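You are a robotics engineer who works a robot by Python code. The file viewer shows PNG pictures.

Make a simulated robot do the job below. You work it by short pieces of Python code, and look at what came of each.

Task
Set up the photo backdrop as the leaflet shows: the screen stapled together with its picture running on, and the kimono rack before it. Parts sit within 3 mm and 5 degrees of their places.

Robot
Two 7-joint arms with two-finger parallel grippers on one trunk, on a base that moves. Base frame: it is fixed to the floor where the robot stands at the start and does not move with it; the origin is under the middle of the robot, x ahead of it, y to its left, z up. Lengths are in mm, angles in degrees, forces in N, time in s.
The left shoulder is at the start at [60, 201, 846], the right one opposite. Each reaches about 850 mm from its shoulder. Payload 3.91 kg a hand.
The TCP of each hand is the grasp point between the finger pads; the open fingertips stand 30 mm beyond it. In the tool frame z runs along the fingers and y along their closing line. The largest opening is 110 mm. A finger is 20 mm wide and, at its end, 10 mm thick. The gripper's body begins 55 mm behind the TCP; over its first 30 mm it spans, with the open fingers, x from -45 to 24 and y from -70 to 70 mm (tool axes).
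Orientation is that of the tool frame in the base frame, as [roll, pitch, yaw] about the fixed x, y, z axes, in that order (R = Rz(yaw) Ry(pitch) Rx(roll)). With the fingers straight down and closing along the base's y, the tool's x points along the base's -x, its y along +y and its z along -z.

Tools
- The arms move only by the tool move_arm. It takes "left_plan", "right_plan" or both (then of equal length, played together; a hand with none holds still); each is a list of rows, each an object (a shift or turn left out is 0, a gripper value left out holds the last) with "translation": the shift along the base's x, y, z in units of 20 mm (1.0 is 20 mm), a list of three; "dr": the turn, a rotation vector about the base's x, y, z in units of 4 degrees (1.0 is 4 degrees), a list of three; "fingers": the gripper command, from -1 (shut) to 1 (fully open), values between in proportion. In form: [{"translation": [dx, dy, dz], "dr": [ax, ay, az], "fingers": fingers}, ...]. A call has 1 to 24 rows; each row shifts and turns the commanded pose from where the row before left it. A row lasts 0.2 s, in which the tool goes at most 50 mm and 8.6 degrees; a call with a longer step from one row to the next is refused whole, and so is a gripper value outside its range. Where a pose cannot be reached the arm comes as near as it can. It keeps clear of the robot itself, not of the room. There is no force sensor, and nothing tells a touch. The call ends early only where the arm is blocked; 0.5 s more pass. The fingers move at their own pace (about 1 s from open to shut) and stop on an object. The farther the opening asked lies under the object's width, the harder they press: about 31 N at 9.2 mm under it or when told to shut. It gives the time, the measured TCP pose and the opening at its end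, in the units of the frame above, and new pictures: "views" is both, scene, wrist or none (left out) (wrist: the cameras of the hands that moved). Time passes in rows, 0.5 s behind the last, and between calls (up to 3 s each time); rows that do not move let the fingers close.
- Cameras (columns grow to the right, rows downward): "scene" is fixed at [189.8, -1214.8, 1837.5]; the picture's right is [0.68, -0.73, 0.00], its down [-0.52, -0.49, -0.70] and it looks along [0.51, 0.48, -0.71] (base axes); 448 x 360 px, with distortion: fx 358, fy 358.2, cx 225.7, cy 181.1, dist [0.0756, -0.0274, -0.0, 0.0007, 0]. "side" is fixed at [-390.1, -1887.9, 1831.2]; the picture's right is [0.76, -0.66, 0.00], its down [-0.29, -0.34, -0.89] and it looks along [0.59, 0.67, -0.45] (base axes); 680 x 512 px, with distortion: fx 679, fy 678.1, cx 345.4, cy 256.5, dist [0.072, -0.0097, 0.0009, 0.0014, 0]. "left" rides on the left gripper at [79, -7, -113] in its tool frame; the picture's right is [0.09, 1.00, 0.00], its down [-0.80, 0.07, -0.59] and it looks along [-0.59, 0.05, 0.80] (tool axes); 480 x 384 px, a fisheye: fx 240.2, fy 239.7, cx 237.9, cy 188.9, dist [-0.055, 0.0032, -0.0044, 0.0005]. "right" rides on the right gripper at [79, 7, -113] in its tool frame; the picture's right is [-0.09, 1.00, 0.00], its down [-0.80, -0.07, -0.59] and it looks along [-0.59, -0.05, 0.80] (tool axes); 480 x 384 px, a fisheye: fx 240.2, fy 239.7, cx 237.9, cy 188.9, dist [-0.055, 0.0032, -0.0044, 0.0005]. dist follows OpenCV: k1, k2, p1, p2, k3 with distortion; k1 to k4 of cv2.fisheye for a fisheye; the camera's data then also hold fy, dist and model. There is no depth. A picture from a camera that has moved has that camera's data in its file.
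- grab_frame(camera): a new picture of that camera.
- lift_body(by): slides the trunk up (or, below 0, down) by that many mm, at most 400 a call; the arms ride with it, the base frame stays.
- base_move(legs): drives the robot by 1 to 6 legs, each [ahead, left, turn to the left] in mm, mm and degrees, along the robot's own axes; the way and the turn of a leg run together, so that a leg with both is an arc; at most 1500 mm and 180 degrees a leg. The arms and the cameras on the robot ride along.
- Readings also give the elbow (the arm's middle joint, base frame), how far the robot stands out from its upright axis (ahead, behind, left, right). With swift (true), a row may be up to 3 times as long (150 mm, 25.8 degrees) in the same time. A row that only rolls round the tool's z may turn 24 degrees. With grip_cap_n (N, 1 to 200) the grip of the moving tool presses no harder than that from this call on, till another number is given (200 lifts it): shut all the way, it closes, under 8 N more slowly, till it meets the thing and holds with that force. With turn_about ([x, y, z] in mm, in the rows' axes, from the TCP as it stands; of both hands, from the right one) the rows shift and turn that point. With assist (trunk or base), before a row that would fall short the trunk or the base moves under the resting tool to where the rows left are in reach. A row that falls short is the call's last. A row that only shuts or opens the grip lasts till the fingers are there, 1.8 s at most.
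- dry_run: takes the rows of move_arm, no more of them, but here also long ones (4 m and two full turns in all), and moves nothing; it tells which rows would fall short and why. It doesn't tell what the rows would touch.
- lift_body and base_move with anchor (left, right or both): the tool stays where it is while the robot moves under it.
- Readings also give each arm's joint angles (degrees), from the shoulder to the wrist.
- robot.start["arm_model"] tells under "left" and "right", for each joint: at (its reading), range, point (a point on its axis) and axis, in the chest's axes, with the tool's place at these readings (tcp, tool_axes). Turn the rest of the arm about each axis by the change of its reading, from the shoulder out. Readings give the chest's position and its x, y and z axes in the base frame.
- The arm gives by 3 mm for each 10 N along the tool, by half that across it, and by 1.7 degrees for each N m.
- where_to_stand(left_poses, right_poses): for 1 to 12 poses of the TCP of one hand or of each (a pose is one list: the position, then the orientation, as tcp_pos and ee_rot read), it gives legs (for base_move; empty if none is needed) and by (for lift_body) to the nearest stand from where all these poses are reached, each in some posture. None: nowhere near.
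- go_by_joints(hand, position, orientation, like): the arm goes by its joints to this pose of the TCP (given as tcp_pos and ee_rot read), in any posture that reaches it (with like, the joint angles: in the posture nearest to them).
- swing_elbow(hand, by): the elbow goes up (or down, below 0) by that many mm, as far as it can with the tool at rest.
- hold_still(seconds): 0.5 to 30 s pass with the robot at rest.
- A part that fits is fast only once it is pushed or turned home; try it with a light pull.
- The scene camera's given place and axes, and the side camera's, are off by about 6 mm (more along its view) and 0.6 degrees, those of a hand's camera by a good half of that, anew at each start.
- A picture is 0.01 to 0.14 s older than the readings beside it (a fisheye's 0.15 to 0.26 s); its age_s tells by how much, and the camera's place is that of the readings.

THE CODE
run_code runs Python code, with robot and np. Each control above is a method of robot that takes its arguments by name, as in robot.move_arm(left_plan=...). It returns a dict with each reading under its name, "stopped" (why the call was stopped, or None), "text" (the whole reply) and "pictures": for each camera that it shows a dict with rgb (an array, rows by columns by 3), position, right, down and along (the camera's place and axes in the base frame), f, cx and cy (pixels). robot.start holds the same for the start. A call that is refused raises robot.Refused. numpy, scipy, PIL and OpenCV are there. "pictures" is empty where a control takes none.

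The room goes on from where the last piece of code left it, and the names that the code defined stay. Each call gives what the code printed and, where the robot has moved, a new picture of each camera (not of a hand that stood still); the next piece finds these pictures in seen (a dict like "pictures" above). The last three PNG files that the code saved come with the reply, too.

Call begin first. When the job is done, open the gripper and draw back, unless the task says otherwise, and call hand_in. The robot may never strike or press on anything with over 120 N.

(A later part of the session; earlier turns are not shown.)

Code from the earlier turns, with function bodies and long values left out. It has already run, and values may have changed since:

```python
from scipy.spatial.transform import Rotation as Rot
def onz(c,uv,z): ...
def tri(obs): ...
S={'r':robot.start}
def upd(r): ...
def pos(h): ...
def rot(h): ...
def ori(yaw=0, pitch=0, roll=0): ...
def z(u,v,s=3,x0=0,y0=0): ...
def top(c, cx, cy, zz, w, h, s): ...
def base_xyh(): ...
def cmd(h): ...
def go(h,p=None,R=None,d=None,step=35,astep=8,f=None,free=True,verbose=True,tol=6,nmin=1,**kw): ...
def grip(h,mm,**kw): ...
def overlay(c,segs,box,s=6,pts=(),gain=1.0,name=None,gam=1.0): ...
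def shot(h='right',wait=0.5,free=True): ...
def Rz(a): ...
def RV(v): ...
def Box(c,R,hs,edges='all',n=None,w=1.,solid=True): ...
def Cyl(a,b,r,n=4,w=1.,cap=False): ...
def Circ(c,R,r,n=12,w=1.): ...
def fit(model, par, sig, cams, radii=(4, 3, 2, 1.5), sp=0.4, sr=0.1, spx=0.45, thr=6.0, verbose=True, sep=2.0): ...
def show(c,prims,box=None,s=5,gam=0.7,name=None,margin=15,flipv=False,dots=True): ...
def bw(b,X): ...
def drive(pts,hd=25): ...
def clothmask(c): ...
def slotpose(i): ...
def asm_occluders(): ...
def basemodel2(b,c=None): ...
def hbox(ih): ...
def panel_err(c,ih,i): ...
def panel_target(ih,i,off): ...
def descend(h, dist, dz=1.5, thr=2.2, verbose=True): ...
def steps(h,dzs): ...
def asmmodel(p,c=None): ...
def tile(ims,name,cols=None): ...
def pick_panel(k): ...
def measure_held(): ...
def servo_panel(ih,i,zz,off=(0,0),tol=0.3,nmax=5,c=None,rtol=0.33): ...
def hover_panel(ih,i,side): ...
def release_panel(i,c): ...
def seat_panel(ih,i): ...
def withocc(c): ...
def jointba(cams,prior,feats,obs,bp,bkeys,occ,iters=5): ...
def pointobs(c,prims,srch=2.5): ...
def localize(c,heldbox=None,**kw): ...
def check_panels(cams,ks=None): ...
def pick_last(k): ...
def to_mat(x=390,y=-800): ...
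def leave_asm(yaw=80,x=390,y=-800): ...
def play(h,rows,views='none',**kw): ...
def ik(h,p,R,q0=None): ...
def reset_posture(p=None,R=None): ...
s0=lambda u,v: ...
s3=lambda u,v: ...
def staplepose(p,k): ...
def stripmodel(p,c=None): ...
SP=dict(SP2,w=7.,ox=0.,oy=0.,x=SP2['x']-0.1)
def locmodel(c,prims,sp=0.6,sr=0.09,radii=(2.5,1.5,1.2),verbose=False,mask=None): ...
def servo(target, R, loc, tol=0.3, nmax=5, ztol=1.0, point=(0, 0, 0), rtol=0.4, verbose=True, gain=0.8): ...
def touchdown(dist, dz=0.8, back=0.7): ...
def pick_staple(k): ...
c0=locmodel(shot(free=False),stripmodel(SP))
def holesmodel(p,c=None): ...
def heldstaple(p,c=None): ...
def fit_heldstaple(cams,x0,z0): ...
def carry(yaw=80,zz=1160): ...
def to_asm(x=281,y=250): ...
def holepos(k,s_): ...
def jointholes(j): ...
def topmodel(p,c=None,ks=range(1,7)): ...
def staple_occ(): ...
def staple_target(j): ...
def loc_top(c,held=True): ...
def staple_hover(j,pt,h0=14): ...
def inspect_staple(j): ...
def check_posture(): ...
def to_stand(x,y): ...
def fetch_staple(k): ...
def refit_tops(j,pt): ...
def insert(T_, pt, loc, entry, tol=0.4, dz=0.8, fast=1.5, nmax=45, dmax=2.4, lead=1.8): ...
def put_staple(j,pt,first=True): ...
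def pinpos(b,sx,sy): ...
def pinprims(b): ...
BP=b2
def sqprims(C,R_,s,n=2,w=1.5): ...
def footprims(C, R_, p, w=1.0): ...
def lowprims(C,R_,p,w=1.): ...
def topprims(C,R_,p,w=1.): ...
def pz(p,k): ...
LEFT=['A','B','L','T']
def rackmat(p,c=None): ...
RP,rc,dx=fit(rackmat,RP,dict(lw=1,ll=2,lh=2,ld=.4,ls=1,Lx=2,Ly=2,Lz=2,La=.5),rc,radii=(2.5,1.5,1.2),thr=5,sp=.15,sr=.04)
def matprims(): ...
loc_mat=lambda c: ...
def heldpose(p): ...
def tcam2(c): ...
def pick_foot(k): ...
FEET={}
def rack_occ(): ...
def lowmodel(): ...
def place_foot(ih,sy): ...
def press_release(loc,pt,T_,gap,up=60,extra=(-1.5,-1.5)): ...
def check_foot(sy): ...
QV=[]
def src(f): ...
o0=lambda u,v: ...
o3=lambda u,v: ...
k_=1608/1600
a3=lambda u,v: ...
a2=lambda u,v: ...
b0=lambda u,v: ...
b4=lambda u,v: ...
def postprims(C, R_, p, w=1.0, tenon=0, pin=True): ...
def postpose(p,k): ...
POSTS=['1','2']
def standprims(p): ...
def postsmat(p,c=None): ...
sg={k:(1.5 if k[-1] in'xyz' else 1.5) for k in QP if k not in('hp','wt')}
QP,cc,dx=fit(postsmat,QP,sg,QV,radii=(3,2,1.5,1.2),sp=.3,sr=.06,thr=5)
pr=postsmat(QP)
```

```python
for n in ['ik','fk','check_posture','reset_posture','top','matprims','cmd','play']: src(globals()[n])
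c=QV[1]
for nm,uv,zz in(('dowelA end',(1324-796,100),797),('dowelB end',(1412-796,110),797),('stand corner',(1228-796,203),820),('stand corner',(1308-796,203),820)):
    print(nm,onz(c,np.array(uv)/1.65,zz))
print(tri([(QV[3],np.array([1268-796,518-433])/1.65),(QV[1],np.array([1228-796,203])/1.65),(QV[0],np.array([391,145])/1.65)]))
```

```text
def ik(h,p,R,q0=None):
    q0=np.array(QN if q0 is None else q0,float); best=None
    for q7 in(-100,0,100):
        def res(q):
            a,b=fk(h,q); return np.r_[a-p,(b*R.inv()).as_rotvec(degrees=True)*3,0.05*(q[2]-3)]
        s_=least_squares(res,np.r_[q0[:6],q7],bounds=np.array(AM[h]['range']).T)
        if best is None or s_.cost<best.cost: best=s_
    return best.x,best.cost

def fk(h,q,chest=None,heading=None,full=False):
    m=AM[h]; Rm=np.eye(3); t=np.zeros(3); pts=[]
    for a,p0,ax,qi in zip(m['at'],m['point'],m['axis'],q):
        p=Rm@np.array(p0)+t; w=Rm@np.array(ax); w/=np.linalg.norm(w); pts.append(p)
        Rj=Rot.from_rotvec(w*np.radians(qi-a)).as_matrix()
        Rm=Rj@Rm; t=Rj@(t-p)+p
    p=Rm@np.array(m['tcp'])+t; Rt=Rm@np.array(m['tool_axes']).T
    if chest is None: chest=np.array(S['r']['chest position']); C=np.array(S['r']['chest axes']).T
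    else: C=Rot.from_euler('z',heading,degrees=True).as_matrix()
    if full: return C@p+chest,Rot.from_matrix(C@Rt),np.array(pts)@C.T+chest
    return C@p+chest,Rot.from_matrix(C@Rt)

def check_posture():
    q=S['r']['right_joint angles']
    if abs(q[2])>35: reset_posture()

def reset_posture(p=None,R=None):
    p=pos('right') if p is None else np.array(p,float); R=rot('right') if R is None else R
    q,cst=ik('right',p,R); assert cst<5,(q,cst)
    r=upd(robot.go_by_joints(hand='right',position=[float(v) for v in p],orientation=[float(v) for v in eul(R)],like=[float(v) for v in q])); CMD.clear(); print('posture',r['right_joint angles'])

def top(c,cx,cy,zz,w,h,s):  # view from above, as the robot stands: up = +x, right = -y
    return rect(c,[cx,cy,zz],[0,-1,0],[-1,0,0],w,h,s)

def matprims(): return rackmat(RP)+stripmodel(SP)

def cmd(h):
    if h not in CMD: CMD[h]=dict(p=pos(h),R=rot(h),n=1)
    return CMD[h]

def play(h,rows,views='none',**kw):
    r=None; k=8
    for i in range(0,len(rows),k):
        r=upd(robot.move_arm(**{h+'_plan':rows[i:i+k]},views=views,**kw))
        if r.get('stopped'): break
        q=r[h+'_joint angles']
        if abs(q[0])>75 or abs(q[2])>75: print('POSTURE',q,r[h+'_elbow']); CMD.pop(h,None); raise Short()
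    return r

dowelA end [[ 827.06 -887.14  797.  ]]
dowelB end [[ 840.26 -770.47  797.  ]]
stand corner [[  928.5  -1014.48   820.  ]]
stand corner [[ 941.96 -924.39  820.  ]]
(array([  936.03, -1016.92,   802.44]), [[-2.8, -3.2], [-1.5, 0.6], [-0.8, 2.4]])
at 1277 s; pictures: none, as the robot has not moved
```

```python
ims=[top(QV[1],850,-920,zz,280,240,2.8) for zz in(802,)]+[top(QV[3],850,-1000,802,280,240,2.8)]
tile(ims,'a.png')
b=base_xyh()
for bx,by in((240.8,-828.5),(170,-800),(130,-780)):
    off=np.array([b[0]-bx,b[1]-by,0])
    print(bx,by)
    for p,a in(([866,-985,821],(-86.7,25)),([866,-930,950],(-86.7,25)),([800,-831,821],(-6,25)),([812,-831,821],(84,0)),([812,-831,821],(40,0)),([812,-831,935],(84,0))):
        q,cst=ik('right',np.array(p)+off,ori(*a)); print('  ',p,a,np.round(q),round(cst,1))
```

```text
240.8 -828.5
   [866, -985, 821] (-86.7, 25) [ 21.  61.   3.  78. -62.  55. 138.] 0.0
   [866, -930, 950] (-86.7, 25) [ 11.  49.   3.  79. -51.  68. 133.] 0.0
   [800, -831, 821] (-6, 25) [   9.   58.    3.  106. -111.   33.  126.] 0.0
   [812, -831, 821] (84, 0) [ 12.  59.   3.  87. -39.  37. -37.] 0.0
   [812, -831, 821] (40, 0) [ 12.  59.   3.  87. -39.  37.   7.] 0.0
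   [812, -831, 935] (84, 0) [  8.  44.   3.  90. -30.  48. -43.] 0.0
170 -800
   [866, -985, 821] (-86.7, 25) [ 24.  68.   3.  57. -56.  61. 123.] 0.0
   [866, -930, 950] (-86.7, 25) [ 15.  57.   3.  59. -50.  73. 121.] 0.0
   [800, -831, 821] (-6, 25) [ 15.  59.   3.  93. -98.  27. 105.] 0.0
   [812, -831, 821] (84, 0) [ 17.  63.   3.  71. -32.  45. -51.] 0.0
   [812, -831, 821] (40, 0) [ 17.  63.   3.  71. -32.  45.  -7.] 0.0
   [812, -831, 935] (84, 0) [ 13.  50.   3.  74. -27.  55. -54.] 0.0
130 -780
   [866, -985, 821] (-86.7, 25) [ 26.  74.   3.  41. -52.  65. 113.] 0.0
   [866, -930, 950] (-86.7, 25) [ 17.  63.   3.  45. -48.  77. 112.] 0.0
   [800, -831, 821] (-6, 25) [ 18.  60.   3.  85. -87.  26.  90.] 0.0
   [812, -831, 821] (84, 0) [ 19.  67.   3.  59. -29.  51. -59.] 0.0
   [812, -831, 821] (40, 0) [ 19.  67.   3.  59. -29.  51. -15.] 0.0
   [812, -831, 935] (84, 0) [ 15.  54.   3.  63. -25.  60. -60.] 0.0
at 1277 s; pictures: a.png
```

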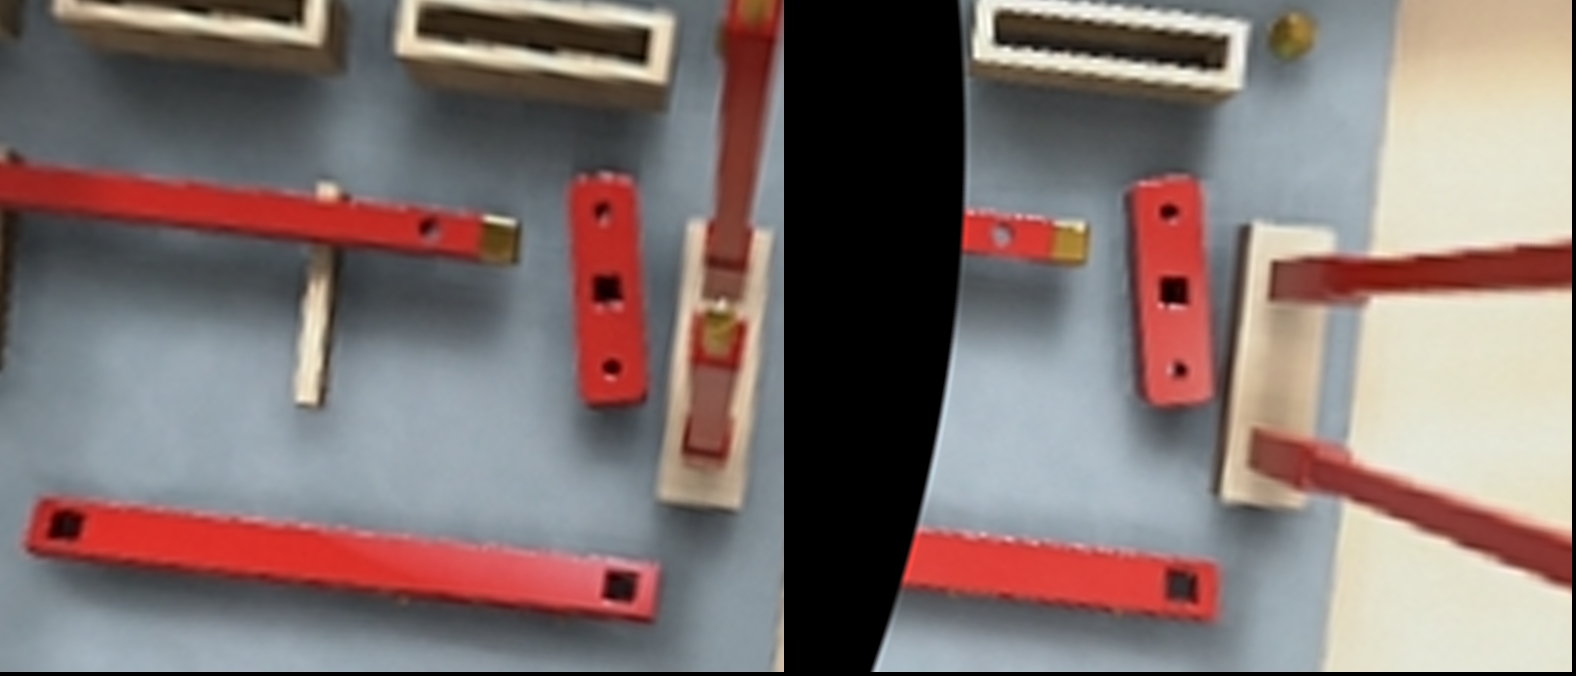

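```python
go('right',[790,-760,1080],ori(-6),verbose=False); c=loc_mat(shot())
tile([top(c,820,-760,790,360,300,3)],'a.png'); print(SP)
```

```text
{'x': np.float64(698.5977841023031), 'y': np.float64(-807.6492789274241), 'z': np.float64(798.2909611340344), 'a': np.float64(-6.512603722508599), 'sw': np.float64(20.013732356769246), 'sl': np.float64(278.5443105839247), 'sh': np.float64(9.750500604796319), 'pitch': np.float64(55.80592591281284), 'l': np.float64(33.01830073150352), 'w': 7.0, 'h': np.float64(7.684868241772723), 'ox': 0.0, 'oy': 0.0}
at 1279 s; pictures: scene, right, side, a.png
```

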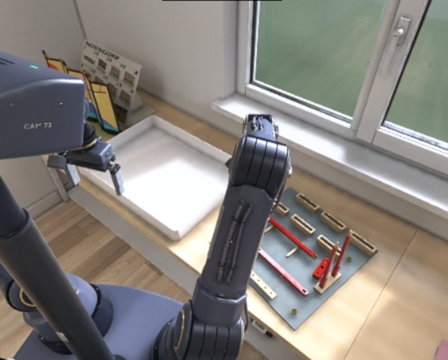

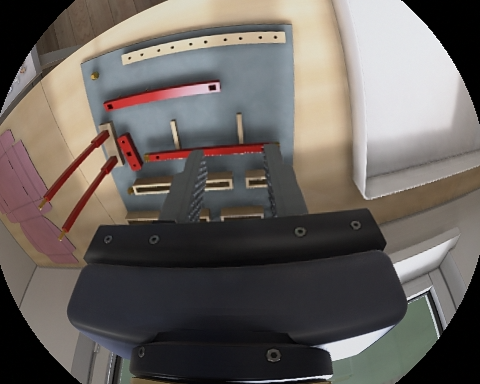

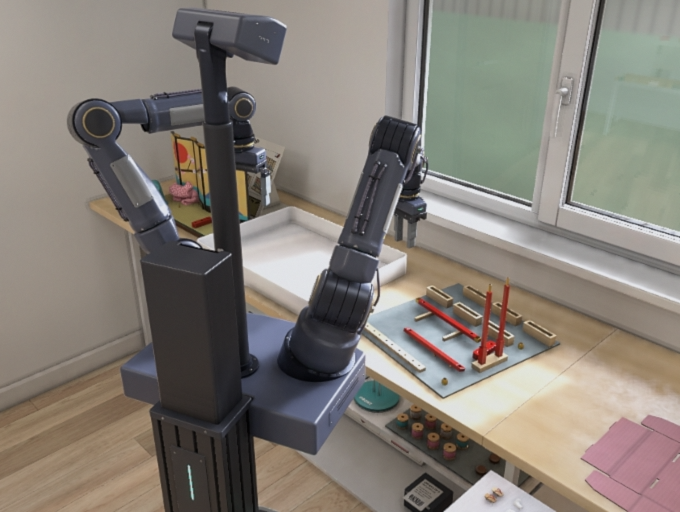

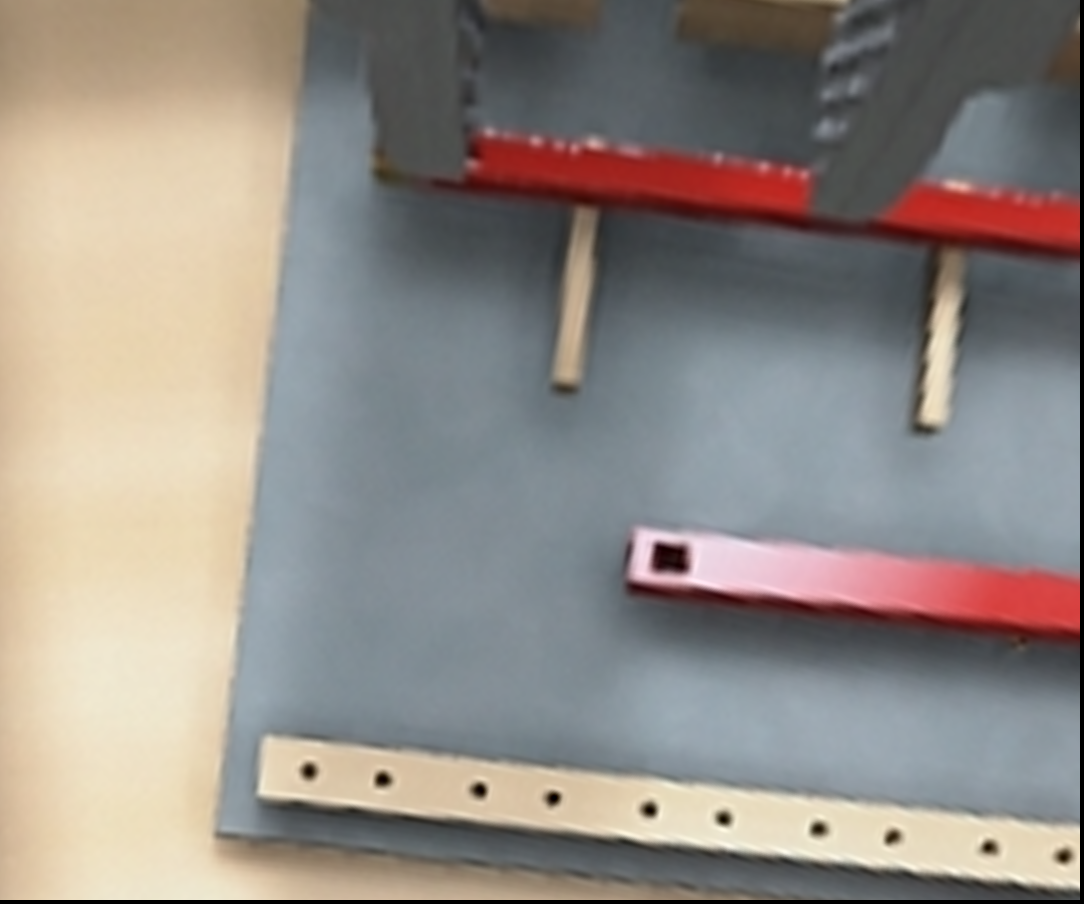

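```python
def matprims(): return rackmat(RP)+stripmodel(SP)+postsmat(QP)
RB=ori(RP['Ba']-90,25); GB=np.array([RP['Bx'],RP['By'],798.]); gB=np.array([0,0.3,25.3]); TB=GB-RB.apply(gB); print(TB)
grip('right',94,grip_cap_n=200)
go('right',[850,-890,1000],RB,verbose=False); go('right',TB+[0,25,90]); c0=loc_mat(shot()); go('right',TB+[0,0,40],step=15)
c=servo(GB+[0,0,36],RB,loc_mat,tol=0.8,point=gB)
tile([show(c0,matprims(),(60,20,420,260),2.2),show(c,matprims(),(60,20,420,260),2.2)],'a.png'); print(S['r']['right_joint angles'])
```

```text
[ 865.33 -986.54  820.93]
right cmd [ 865.33 -961.54  910.93] err [-4.23 -2.96 -3.23] rerr [-0.25 -0.08  0.16] gap 94.6 q4 82.4
time: 1284.5
left_tcp_pos: [423.1, -568.2, 1237.5]
left_ee_rot: [180.0, -0.1, -154.4]
left_finger_gap: 109.7
left_joint angles: [-26.0, -6.9, 7.9, 108.1, -15.6, 90.2, 35.0]
left_elbow: [113.8, -518.3, 1442.0]
right_tcp_pos: [861.1, -964.5, 907.7]
right_ee_rot: [179.9, 25.3, 93.4]
right_finger_gap: 94.6
right_joint angles: [-11.3, 58.9, -42.5, 82.4, -12.6, 47.0, 108.9]
right_elbow: [639.9, -866.0, 1321.7]
right joints allow a turn about the tool's z of: [110.0, -310.0]
trunk travel left (down, up): [-578.0, 12.0]
robot x, y, heading: [240.8, -828.5, 25.9]
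stands out: [582.0, 287.0, 408.0, 435.0]
chest position: [239.7, -827.8, 1134.3]
chest axes: [[0.9004, 0.435, -0.0017], [-0.435, 0.9004, 0.0001], [0.0016, 0.0006, 1.0]]
Traceback (most recent call last):
  File "code94", line 4, in <module>
    go('right',[850,-890,1000],RB,verbose=False); go('right',TB+[0,25,90]); c0=loc_mat(shot()); go('right',TB+[0,0,40],step=15)
                                                  ~~^^^^^^^^^^^^^^^^^^^^^^
  File "code20", line 26, in go
    print(r['text']); CMD.pop(h); raise Short()
                                  ^^^^^^^^^^^^^
Short
at 1284 s; pictures: scene, right, side
```

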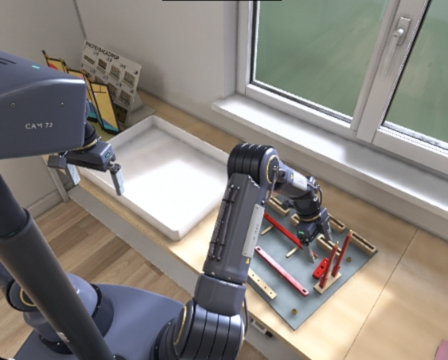

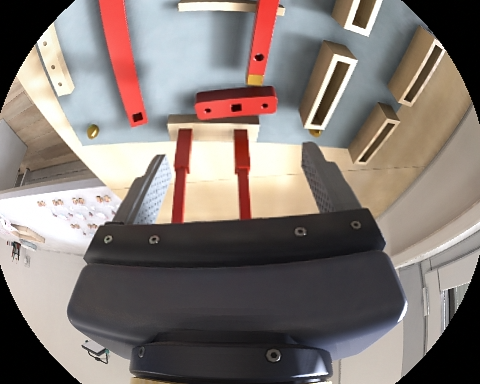

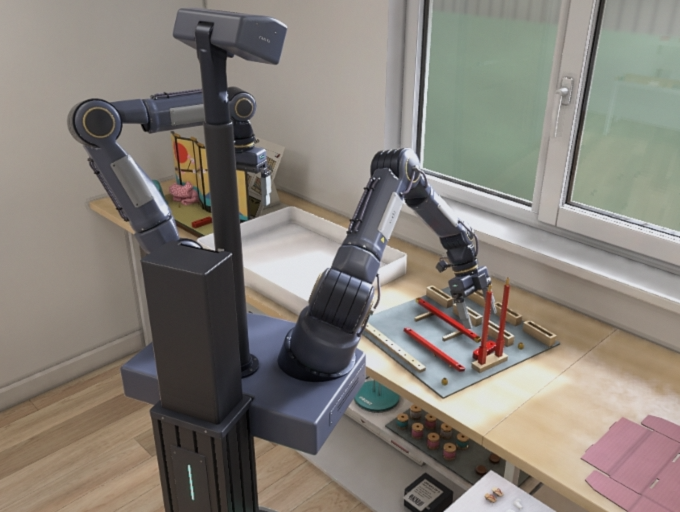

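```python
upd(robot.hold_still(seconds=1)); print(pos('right'),S['r']['right_joint angles'])
go('right',TB+[0,10,85],RB,step=12); c0=loc_mat(shot()); print(c0['dx']); go('right',TB+[0,0,45],step=10)
c=servo(GB+[0,0,38],RB,loc_mat,tol=0.8,point=gB)
tile([show(c0,matprims(),(60,20,420,260),2.2),show(c,matprims(),(60,20,420,260),2.2)],'a.png'); print(S['r']['right_joint angles'])
```

```text
[ 861.1 -964.1  908.8] [-11.4, 58.8, -42.5, 82.6, -12.6, 46.8, 109.0]
right cmd [ 865.33 -976.54  905.93] err [ 2.27  1.54 -0.13] rerr [0.09 0.19 0.02] gap 94.6 q4 81.5
[0.07 1.05 0.91 0.12 0.12 0.08]
right cmd [ 865.33 -986.54  865.93] err [1.27 0.54 0.97] rerr [ 0.03  0.07 -0.  ] gap 94.6 q4 80.7
  e [1.92 0.87 8.61] r [0.15 0.22 0.08]
  e [0.44 0.8  1.85] r [0.2  0.3  0.02]
  e [0.54 0.45 0.87] r [0.12 0.28 0.1 ]
[-5.7, 63.9, -41.3, 80.7, -11.6, 41.5, 107.8]
at 1291 s; pictures: scene, right, side, a.png
```

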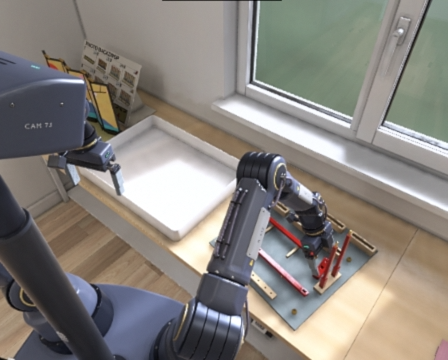

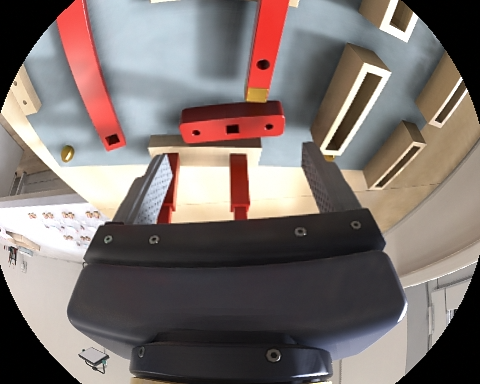

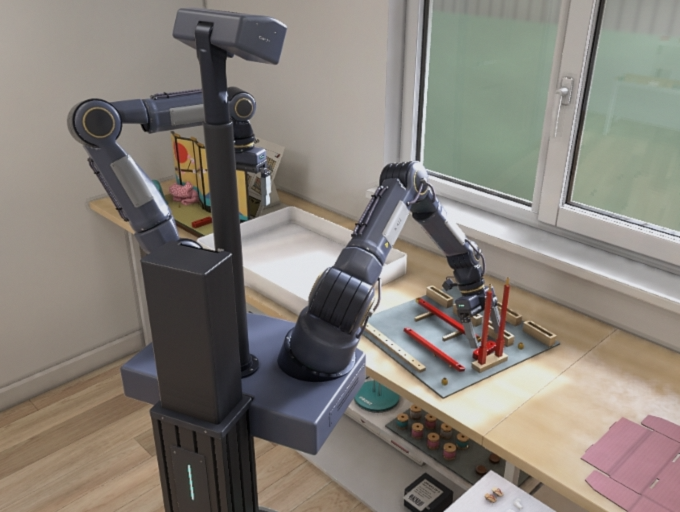

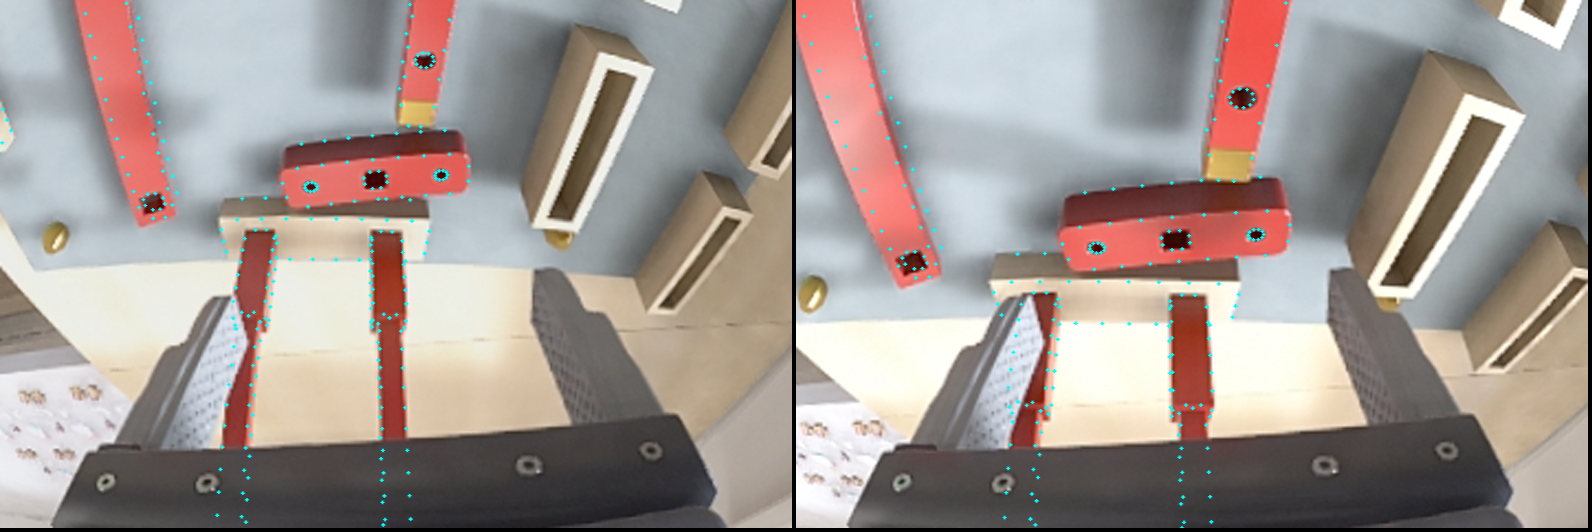

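```python
grip('right',88)
go('right',d=[0,0,-18],step=6,free=False,verbose=False); c=servo(GB+[0,0,18],RB,loc_mat,tol=0.8,point=gB,nmax=3)
go('right',d=[0,0,-11],step=5,free=False,verbose=False); c=servo(GB+[0,0,6],RB,loc_mat,tol=0.8,point=gB,nmax=3); c1=c
c=servo(GB+[0,0,0.3],RB,loc_mat,tol=0.8,point=gB,nmax=3)
gp=grip('right',0); print(gp); c2=loc_mat(shot(free=False))
pinB=c2['T'][1].inv().apply(pz(RP,'B')[0]-c2['T'][0]); print(pinB)
tile([show(c1,matprims(),(60,20,420,260),2.2),show(c2,matprims(),(60,20,420,260),2.2)],'a.png')
```

```text
e [0.18 1.13 2.19] r [0.48 0.19 0.03]
  e [ 0.89 -0.33  0.53] r [-0.03 -0.12  0.07]
  e [0.27 0.02 0.78] r [-0.05 -0.07  0.02]
  e [0.16 0.85 0.7 ] r [ 0.03 -0.05 -0.02]
  e [-0.01  0.16  0.18] r [ 0.02 -0.07  0.07]
  e [-0.13  0.16  5.8 ] r [-0.   -0.09  0.12]
  e [0.73 0.13 2.07] r [ 0.   -0.08  0.01]
  e [ 0.2  -0.01 -0.12] r [-0.06 -0.14  0.05]
79.7
[-2.93  0.6  18.52]
at 1303 s; pictures: scene, right, side, a.png
```

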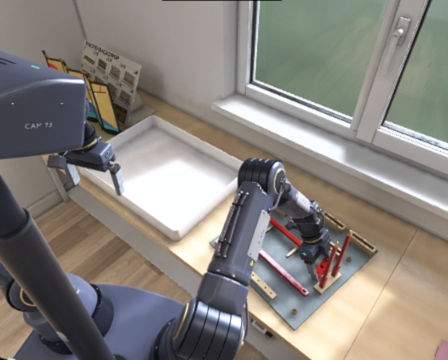

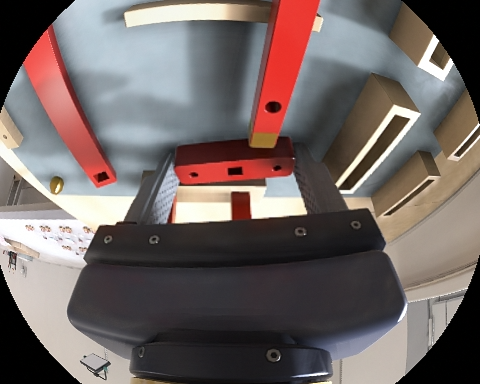

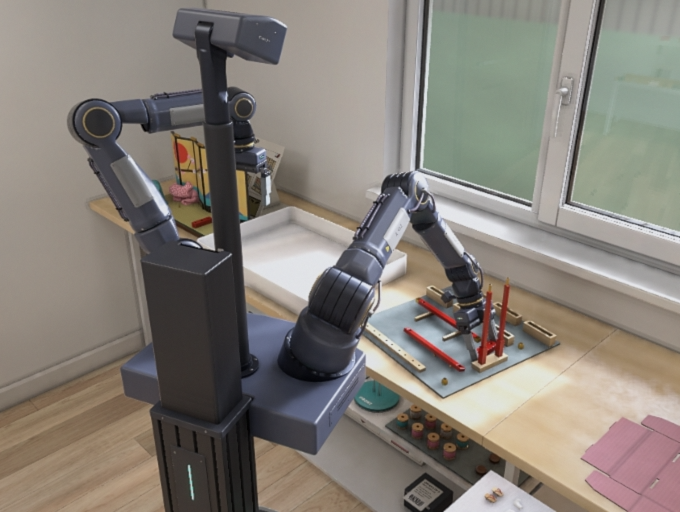

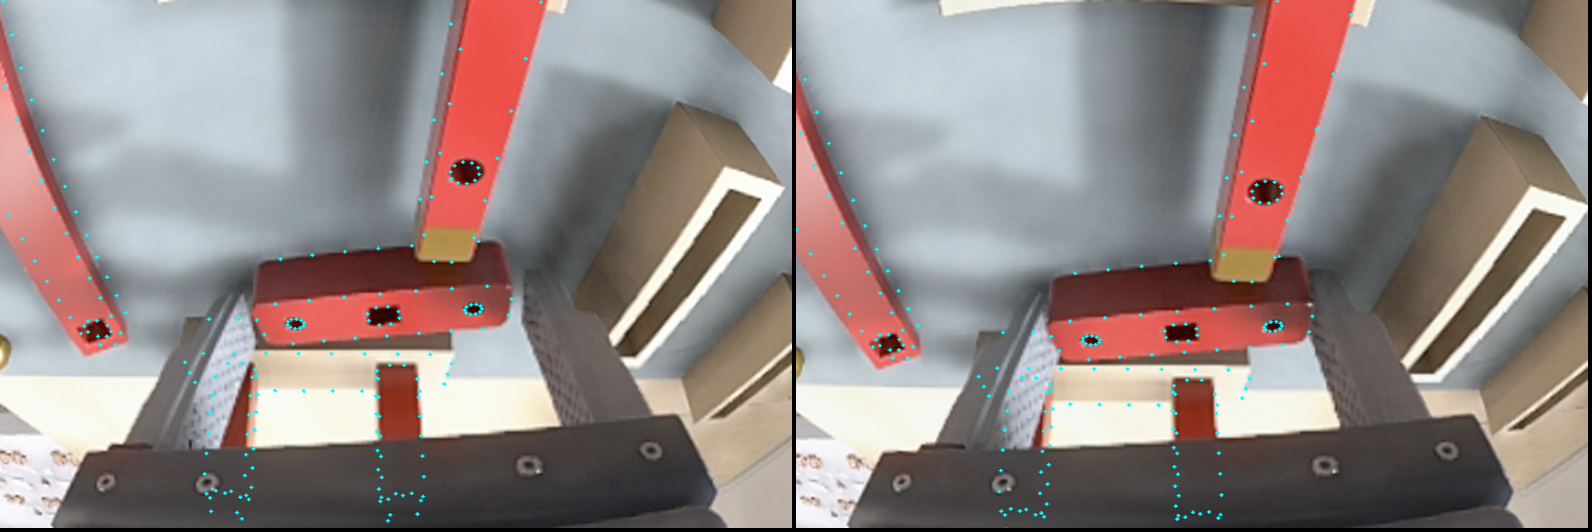

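```python
steps('right',[3,5]); go('right',d=[0,3,45],step=10); LEFT.remove('B'); go('right',d=[0,30,50],step=20)
R2=ori(-60,25); C2=np.array([805,-730,805.]); T2=C2-R2.apply(pinB); print(T2)
go('right',T2+[0,0,100],R2,step=25,tol=9); print(S['r']['right_joint angles'])
c=shot(); tile([overlay(c,[],(0,0,480,260),3,gam=.7,pts=[C2-[0,0,18]])],'a.png')
```

```text
822.7/823.5 827.7/829.1
right cmd [ 862.26 -986.16  872.7 ] err [3.34 1.06 1.4 ] rerr [0.07 0.08 0.06] gap 79.7 q4 81.8
right cmd [ 862.93 -955.95  922.98] err [1.67 2.05 1.12] rerr [0.05 0.07 0.05] gap 79.7 q4 81.5
[ 799.24 -721.22  820.54]
right cmd [ 799.24 -721.22  920.54] err [2.06 0.62 0.26] rerr [ 0.13 -0.24 -0.37] gap 79.7 q4 77.8
[-34.6, 67.2, -35.2, 77.8, -14.5, 52.2, 111.8]
at 1311 s; pictures: scene, right, side, a.png
```

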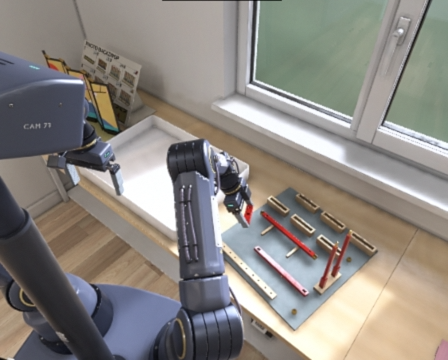

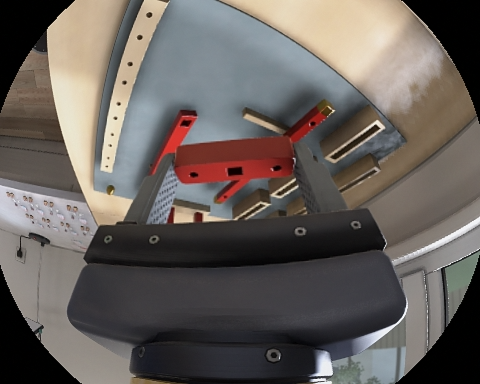

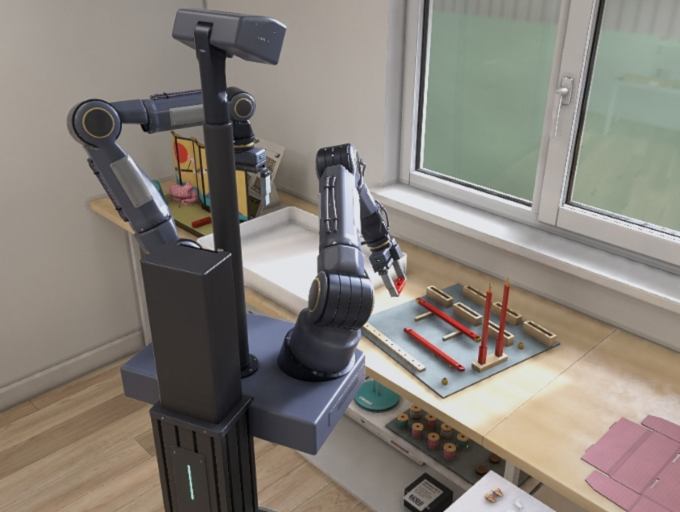

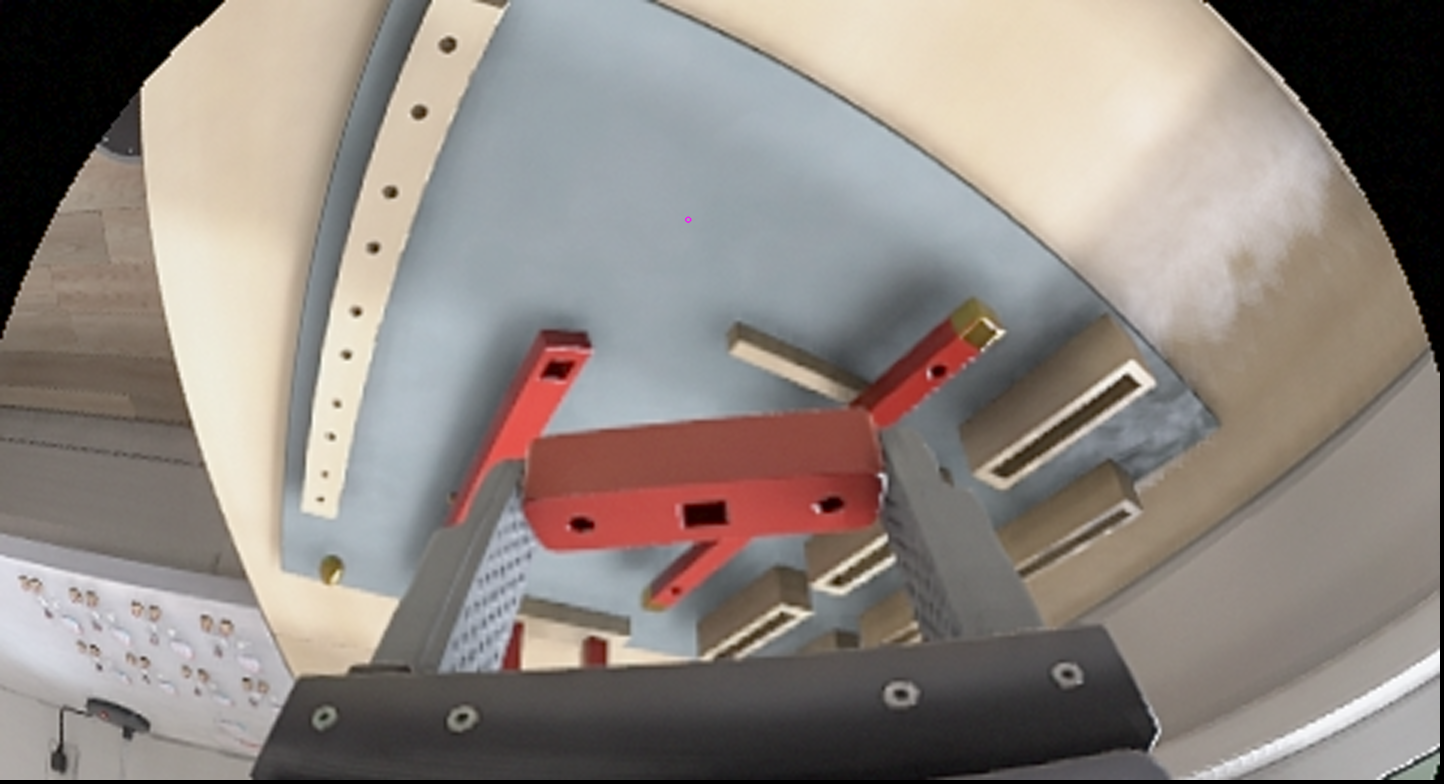

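```python
go('right',T2+[0,-3,40],step=15); go('right',T2+[0,-3,6],step=8)
zc=touchdown(12)
go('right',d=[0,0,zc-cmd('right')['p'][2]-0.3],free=False,verbose=False); Cb=pos('right')+rot('right').apply(pinB); print(Cb)
grip('right',92); go('right',d=[0,0,60],step=12,tol=9); 
RP.update(Bx=Cb[0],By=Cb[1],Ba=30.,Bz=805.)
go('right',[Cb[0],Cb[1],960],ori(30),step=25,tol=9); check_posture(); c1=loc_mat(shot()); go('right',[Cb[0]+10,Cb[1]-25,910],ori(10),step=25,tol=9); c2=loc_mat(shot())
RP,cc,_=fit(lambda p,c:footprims(*pz(p,'B'),p),RP,dict(Bx=2,By=2,Bz=1,Ba=2),[c1,c2],radii=(4,2.5,1.5,1.2),sp=.15,sr=.04)
LEFT.append('B')
tile([show(k,matprims(),(100,0,380,200),2.8) for k in cc],'a.png'); print(S['r']['right_joint angles'])
```

```text
right cmd [ 799.24 -724.22  860.54] err [ 0.06  0.72 -0.24] rerr [-0.05  0.05  0.1 ] gap 79.7 q4 76.7
right cmd [ 799.24 -724.22  826.54] err [-0.54  0.22 -0.54] rerr [-0.04  0.04  0.18] gap 79.7 q4 74.9
touch cmd [826.5 825.7 824.9 824.1 823.3 822.5 821.7 820.9 820.1 819.3 818.5] read [826.  826.2 824.3 824.5 824.5 822.4 822.7 819.9 820.4 820.3 820.3]
[ 805.91 -732.38  804.68]
right cmd [ 799.17 -724.19  880.  ] err [ 1.53 -0.11  1.  ] rerr [-0.03 -0.17  0.05] gap 91.9 q4 77.6
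right cmd [ 805.91 -732.38  960.  ] err [ 0.79 -0.52  1.7 ] rerr [-0.04 -0.14  0.3 ] gap 91.9 q4 81.1
right cmd [ 815.91 -757.38  910.  ] err [1.59 1.78 0.9 ] rerr [-0.07  0.39 -0.1 ] gap 91.9 q4 81.5
n [45, 46] med|e| 0.14 Bx=804.54(0.24) By=-731.48(0.17) Bz=805.31(0.66) Ba=30.04(0.21)
[-4.1, 53.7, -5.2, 81.5, -21.7, 47.6, 32.1]
at 1326 s; pictures: scene, right, side, a.png
```

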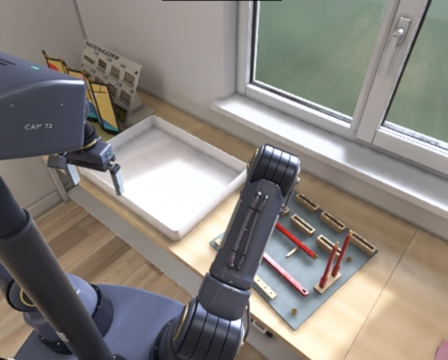

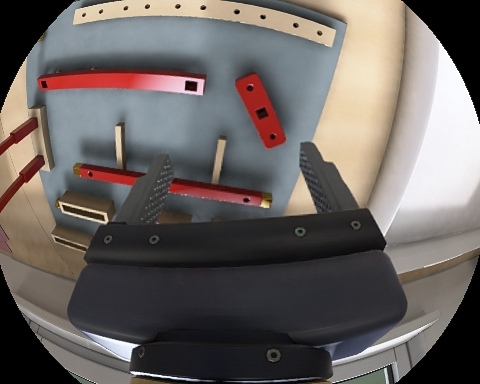

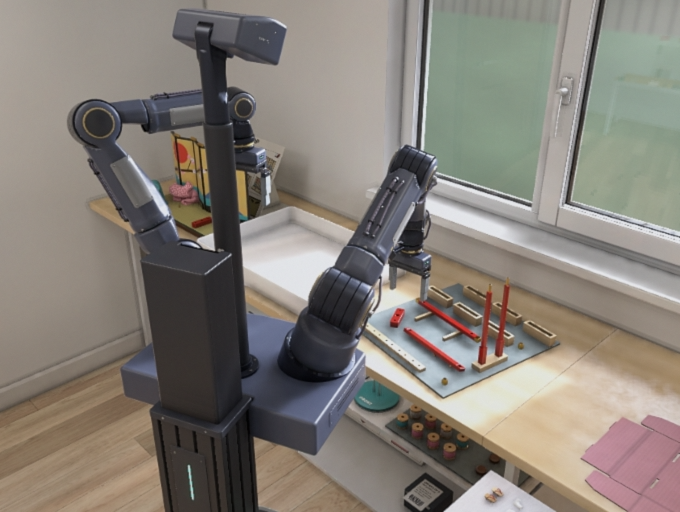

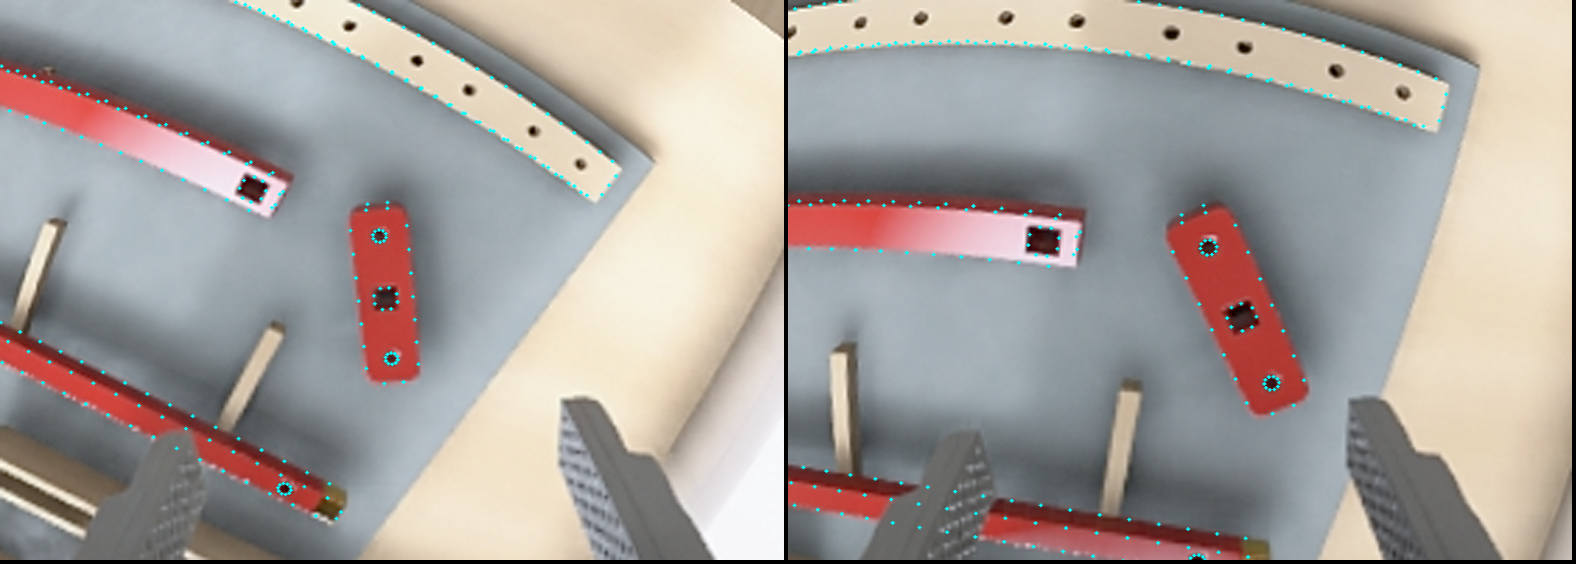

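```python
ihf,im=pick_foot('B'); tile([im],'a.png'); print(ihf,S['r']['right_joint angles'])
```

```text
grasp err [ 0.72  0.02 -0.45] [-0.06  0.3  -0.13]
gap 22.9 in hand [ 0.59  0.34 15.68]
823.8/822.8 828.8/828.2
n [35, 34] med|e| 0.30 x=0.65(0.18) y=0.23(0.07) z=15.54(0.31) rz=0.29(0.15) ry=0.02(0.18)
{'x': np.float64(0.6497532018808602), 'y': np.float64(0.23147671312652243), 'z': np.float64(15.544908384508823), 'rx': 0.0, 'ry': np.float64(0.016986232955327217), 'rz': np.float64(0.29173728103947044)} [-7.0, 49.4, -0.8, 87.8, -26.2, 48.2, 20.8]
at 1342 s; pictures: scene, right, side, a.png
```

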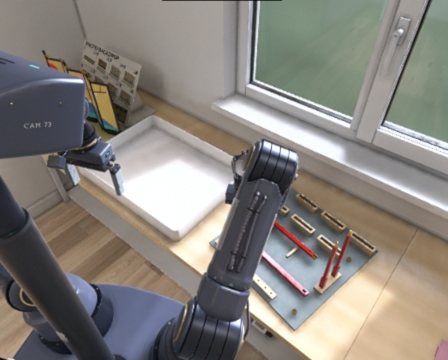

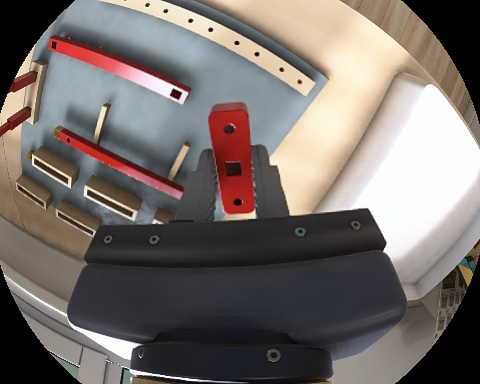

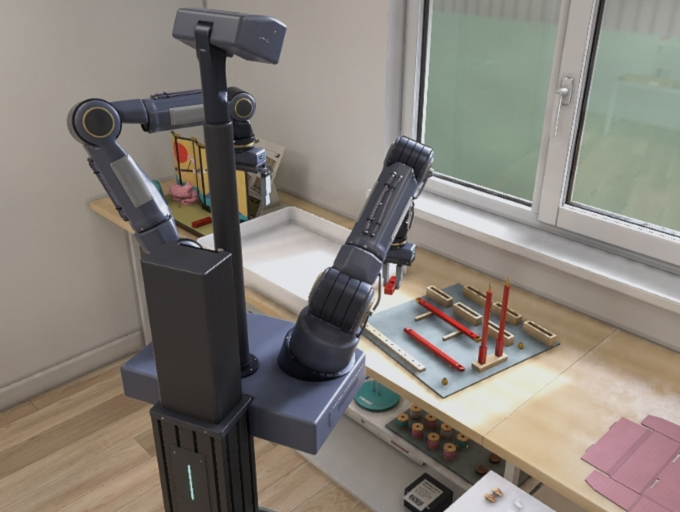

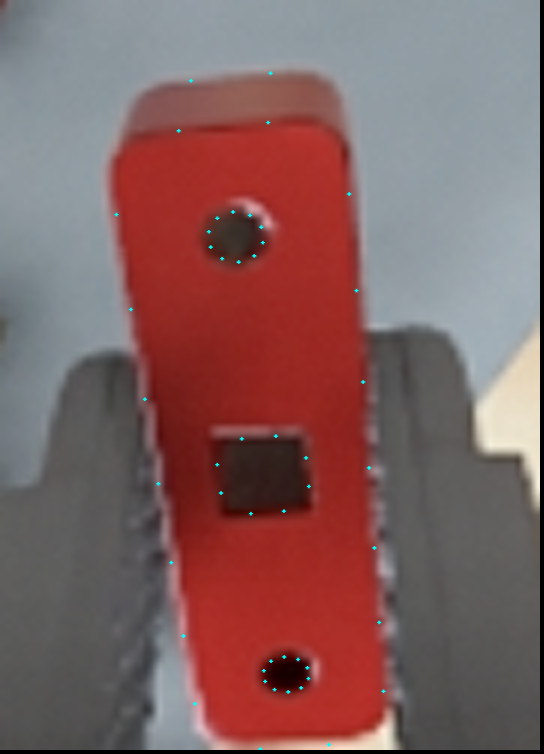

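```python
sy=1; ih=ihf
carry(20,1130); check_posture(); b=base_xyh(); drive([(min(b[0],190),-500),(110,300)]); check_posture()
C,R_=heldpose(ih); pt=C+R_@[0,0,-RP['fh']]; hb=(C+R_@[0,0,-9],R_,[40,12,9])
T_=bw(BP,[BP['fx'],BP['fy0']+sy*BP['fy'],0]); R=Rot.from_matrix(Rz(BP['yaw'])@R_.T)
go('right',[660,T_[1],1000],R,verbose=False); go('right',T_-R.apply(pt)+[-10,0,90],verbose=False)
loc=lambda c,v=False:localize(c,hb,verbose=v,model=lowmodel())
c=loc(shot(),True); tile([show(c,lowmodel(),(40,0,440,230),3.6)],'a.png'); print(S['r']['right_joint angles'])
```

```text
base [ 97.3 304.4  27.5] chest [96.3, 303.2, 1133.5]
  edges 73 pts 0 med 0.07 corr [ 0.82  0.82 -0.06  0.01 -0.01  0.06]
[-4.2, 55.5, -5.0, 75.6, -20.8, 51.1, 38.2]
at 1356 s; pictures: scene, right, left, side, a.png
```

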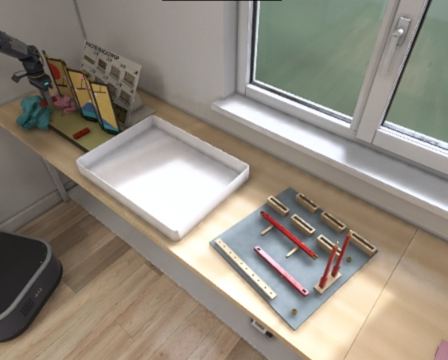

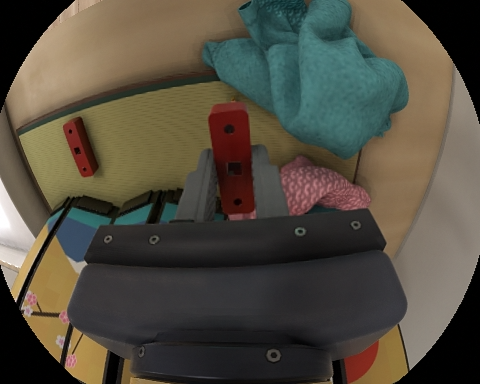

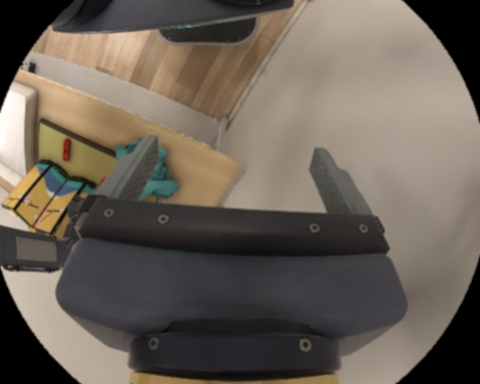

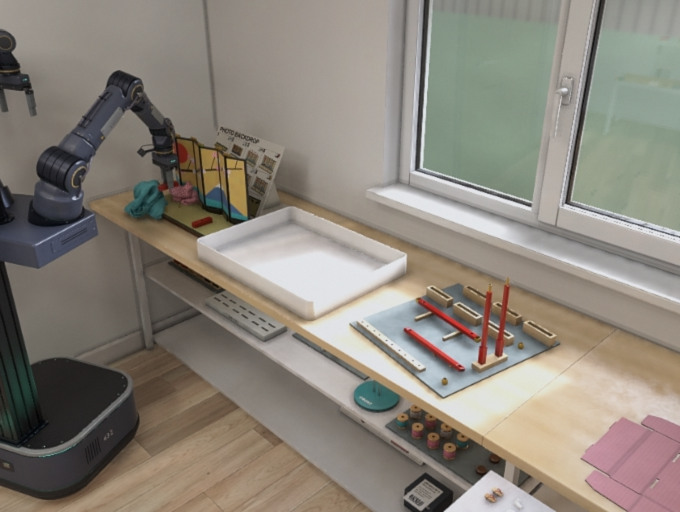

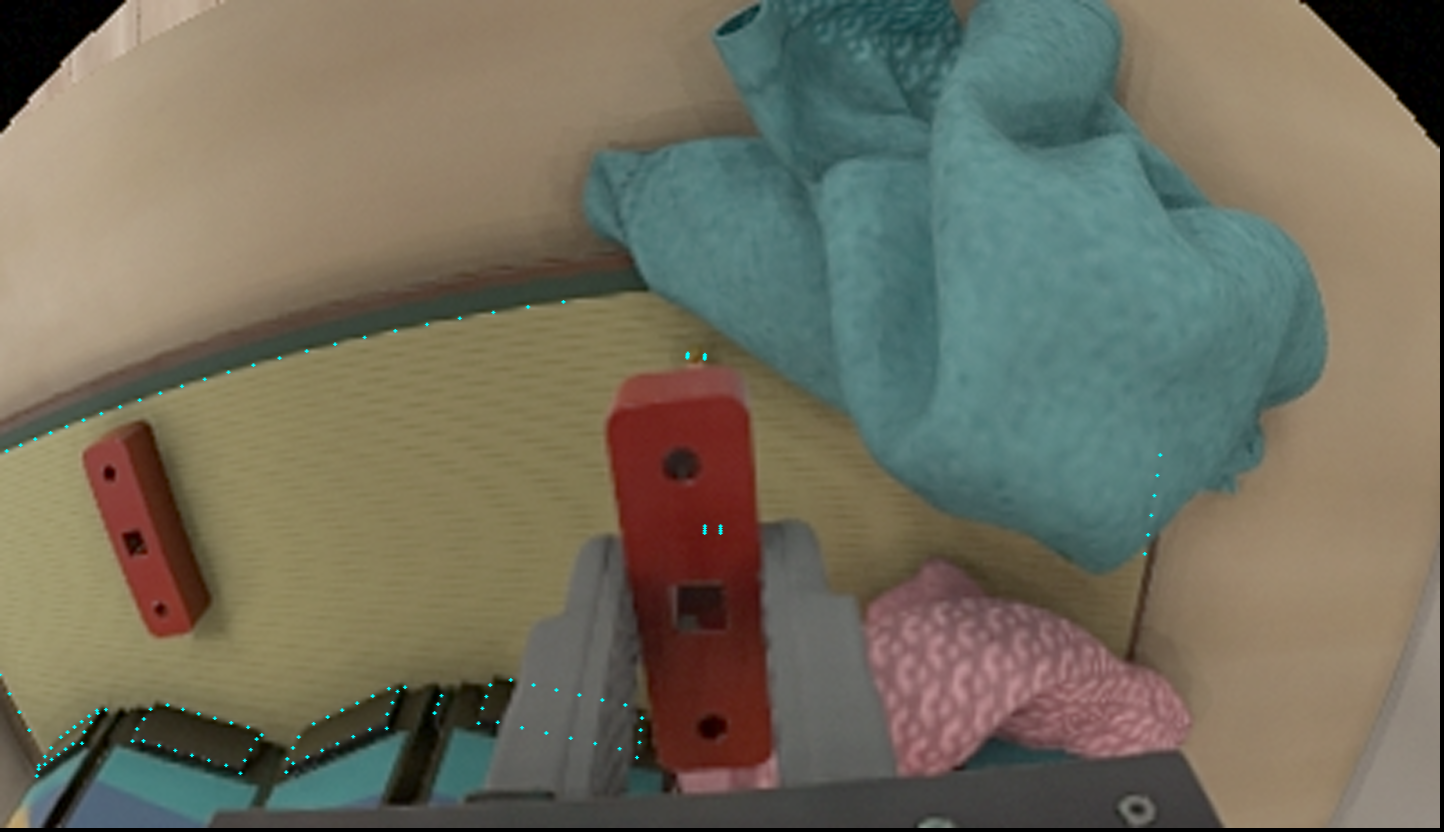

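```python
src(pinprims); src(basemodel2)
def footmodel(w=1.):
    pr=[]
    for s_,p in FEET.items():
        if isinstance(p,dict): pr+=footprims(*pz(p,'F'),dict(RP,fh=17.1),w=w)
    return pr
def lowmodel(): return basemodel2(BP)+pinprims(BP)+footmodel()
go('right',T_-R.apply(pt)+[0,0,28],step=15,verbose=False)
c=servo(T_+[0,0,17],R,loc,tol=0.6,point=pt,rtol=0.3); c=loc(c,True); print('sd',np.sqrt(np.diag(c['cov'])))
tile([show(c,lowmodel(),(40,0,440,230),3.6)],'a.png')
```

```text
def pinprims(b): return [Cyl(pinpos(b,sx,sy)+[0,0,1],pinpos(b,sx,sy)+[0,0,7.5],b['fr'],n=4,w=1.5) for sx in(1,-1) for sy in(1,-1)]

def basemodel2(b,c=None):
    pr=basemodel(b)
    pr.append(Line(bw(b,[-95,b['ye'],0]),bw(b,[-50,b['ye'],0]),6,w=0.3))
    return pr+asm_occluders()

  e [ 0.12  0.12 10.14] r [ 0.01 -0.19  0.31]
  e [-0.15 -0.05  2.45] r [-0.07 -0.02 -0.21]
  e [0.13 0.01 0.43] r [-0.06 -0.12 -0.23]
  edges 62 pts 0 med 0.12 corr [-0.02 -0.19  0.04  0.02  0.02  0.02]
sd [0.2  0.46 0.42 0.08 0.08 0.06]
at 1360 s; pictures: scene, right, side, a.png
```

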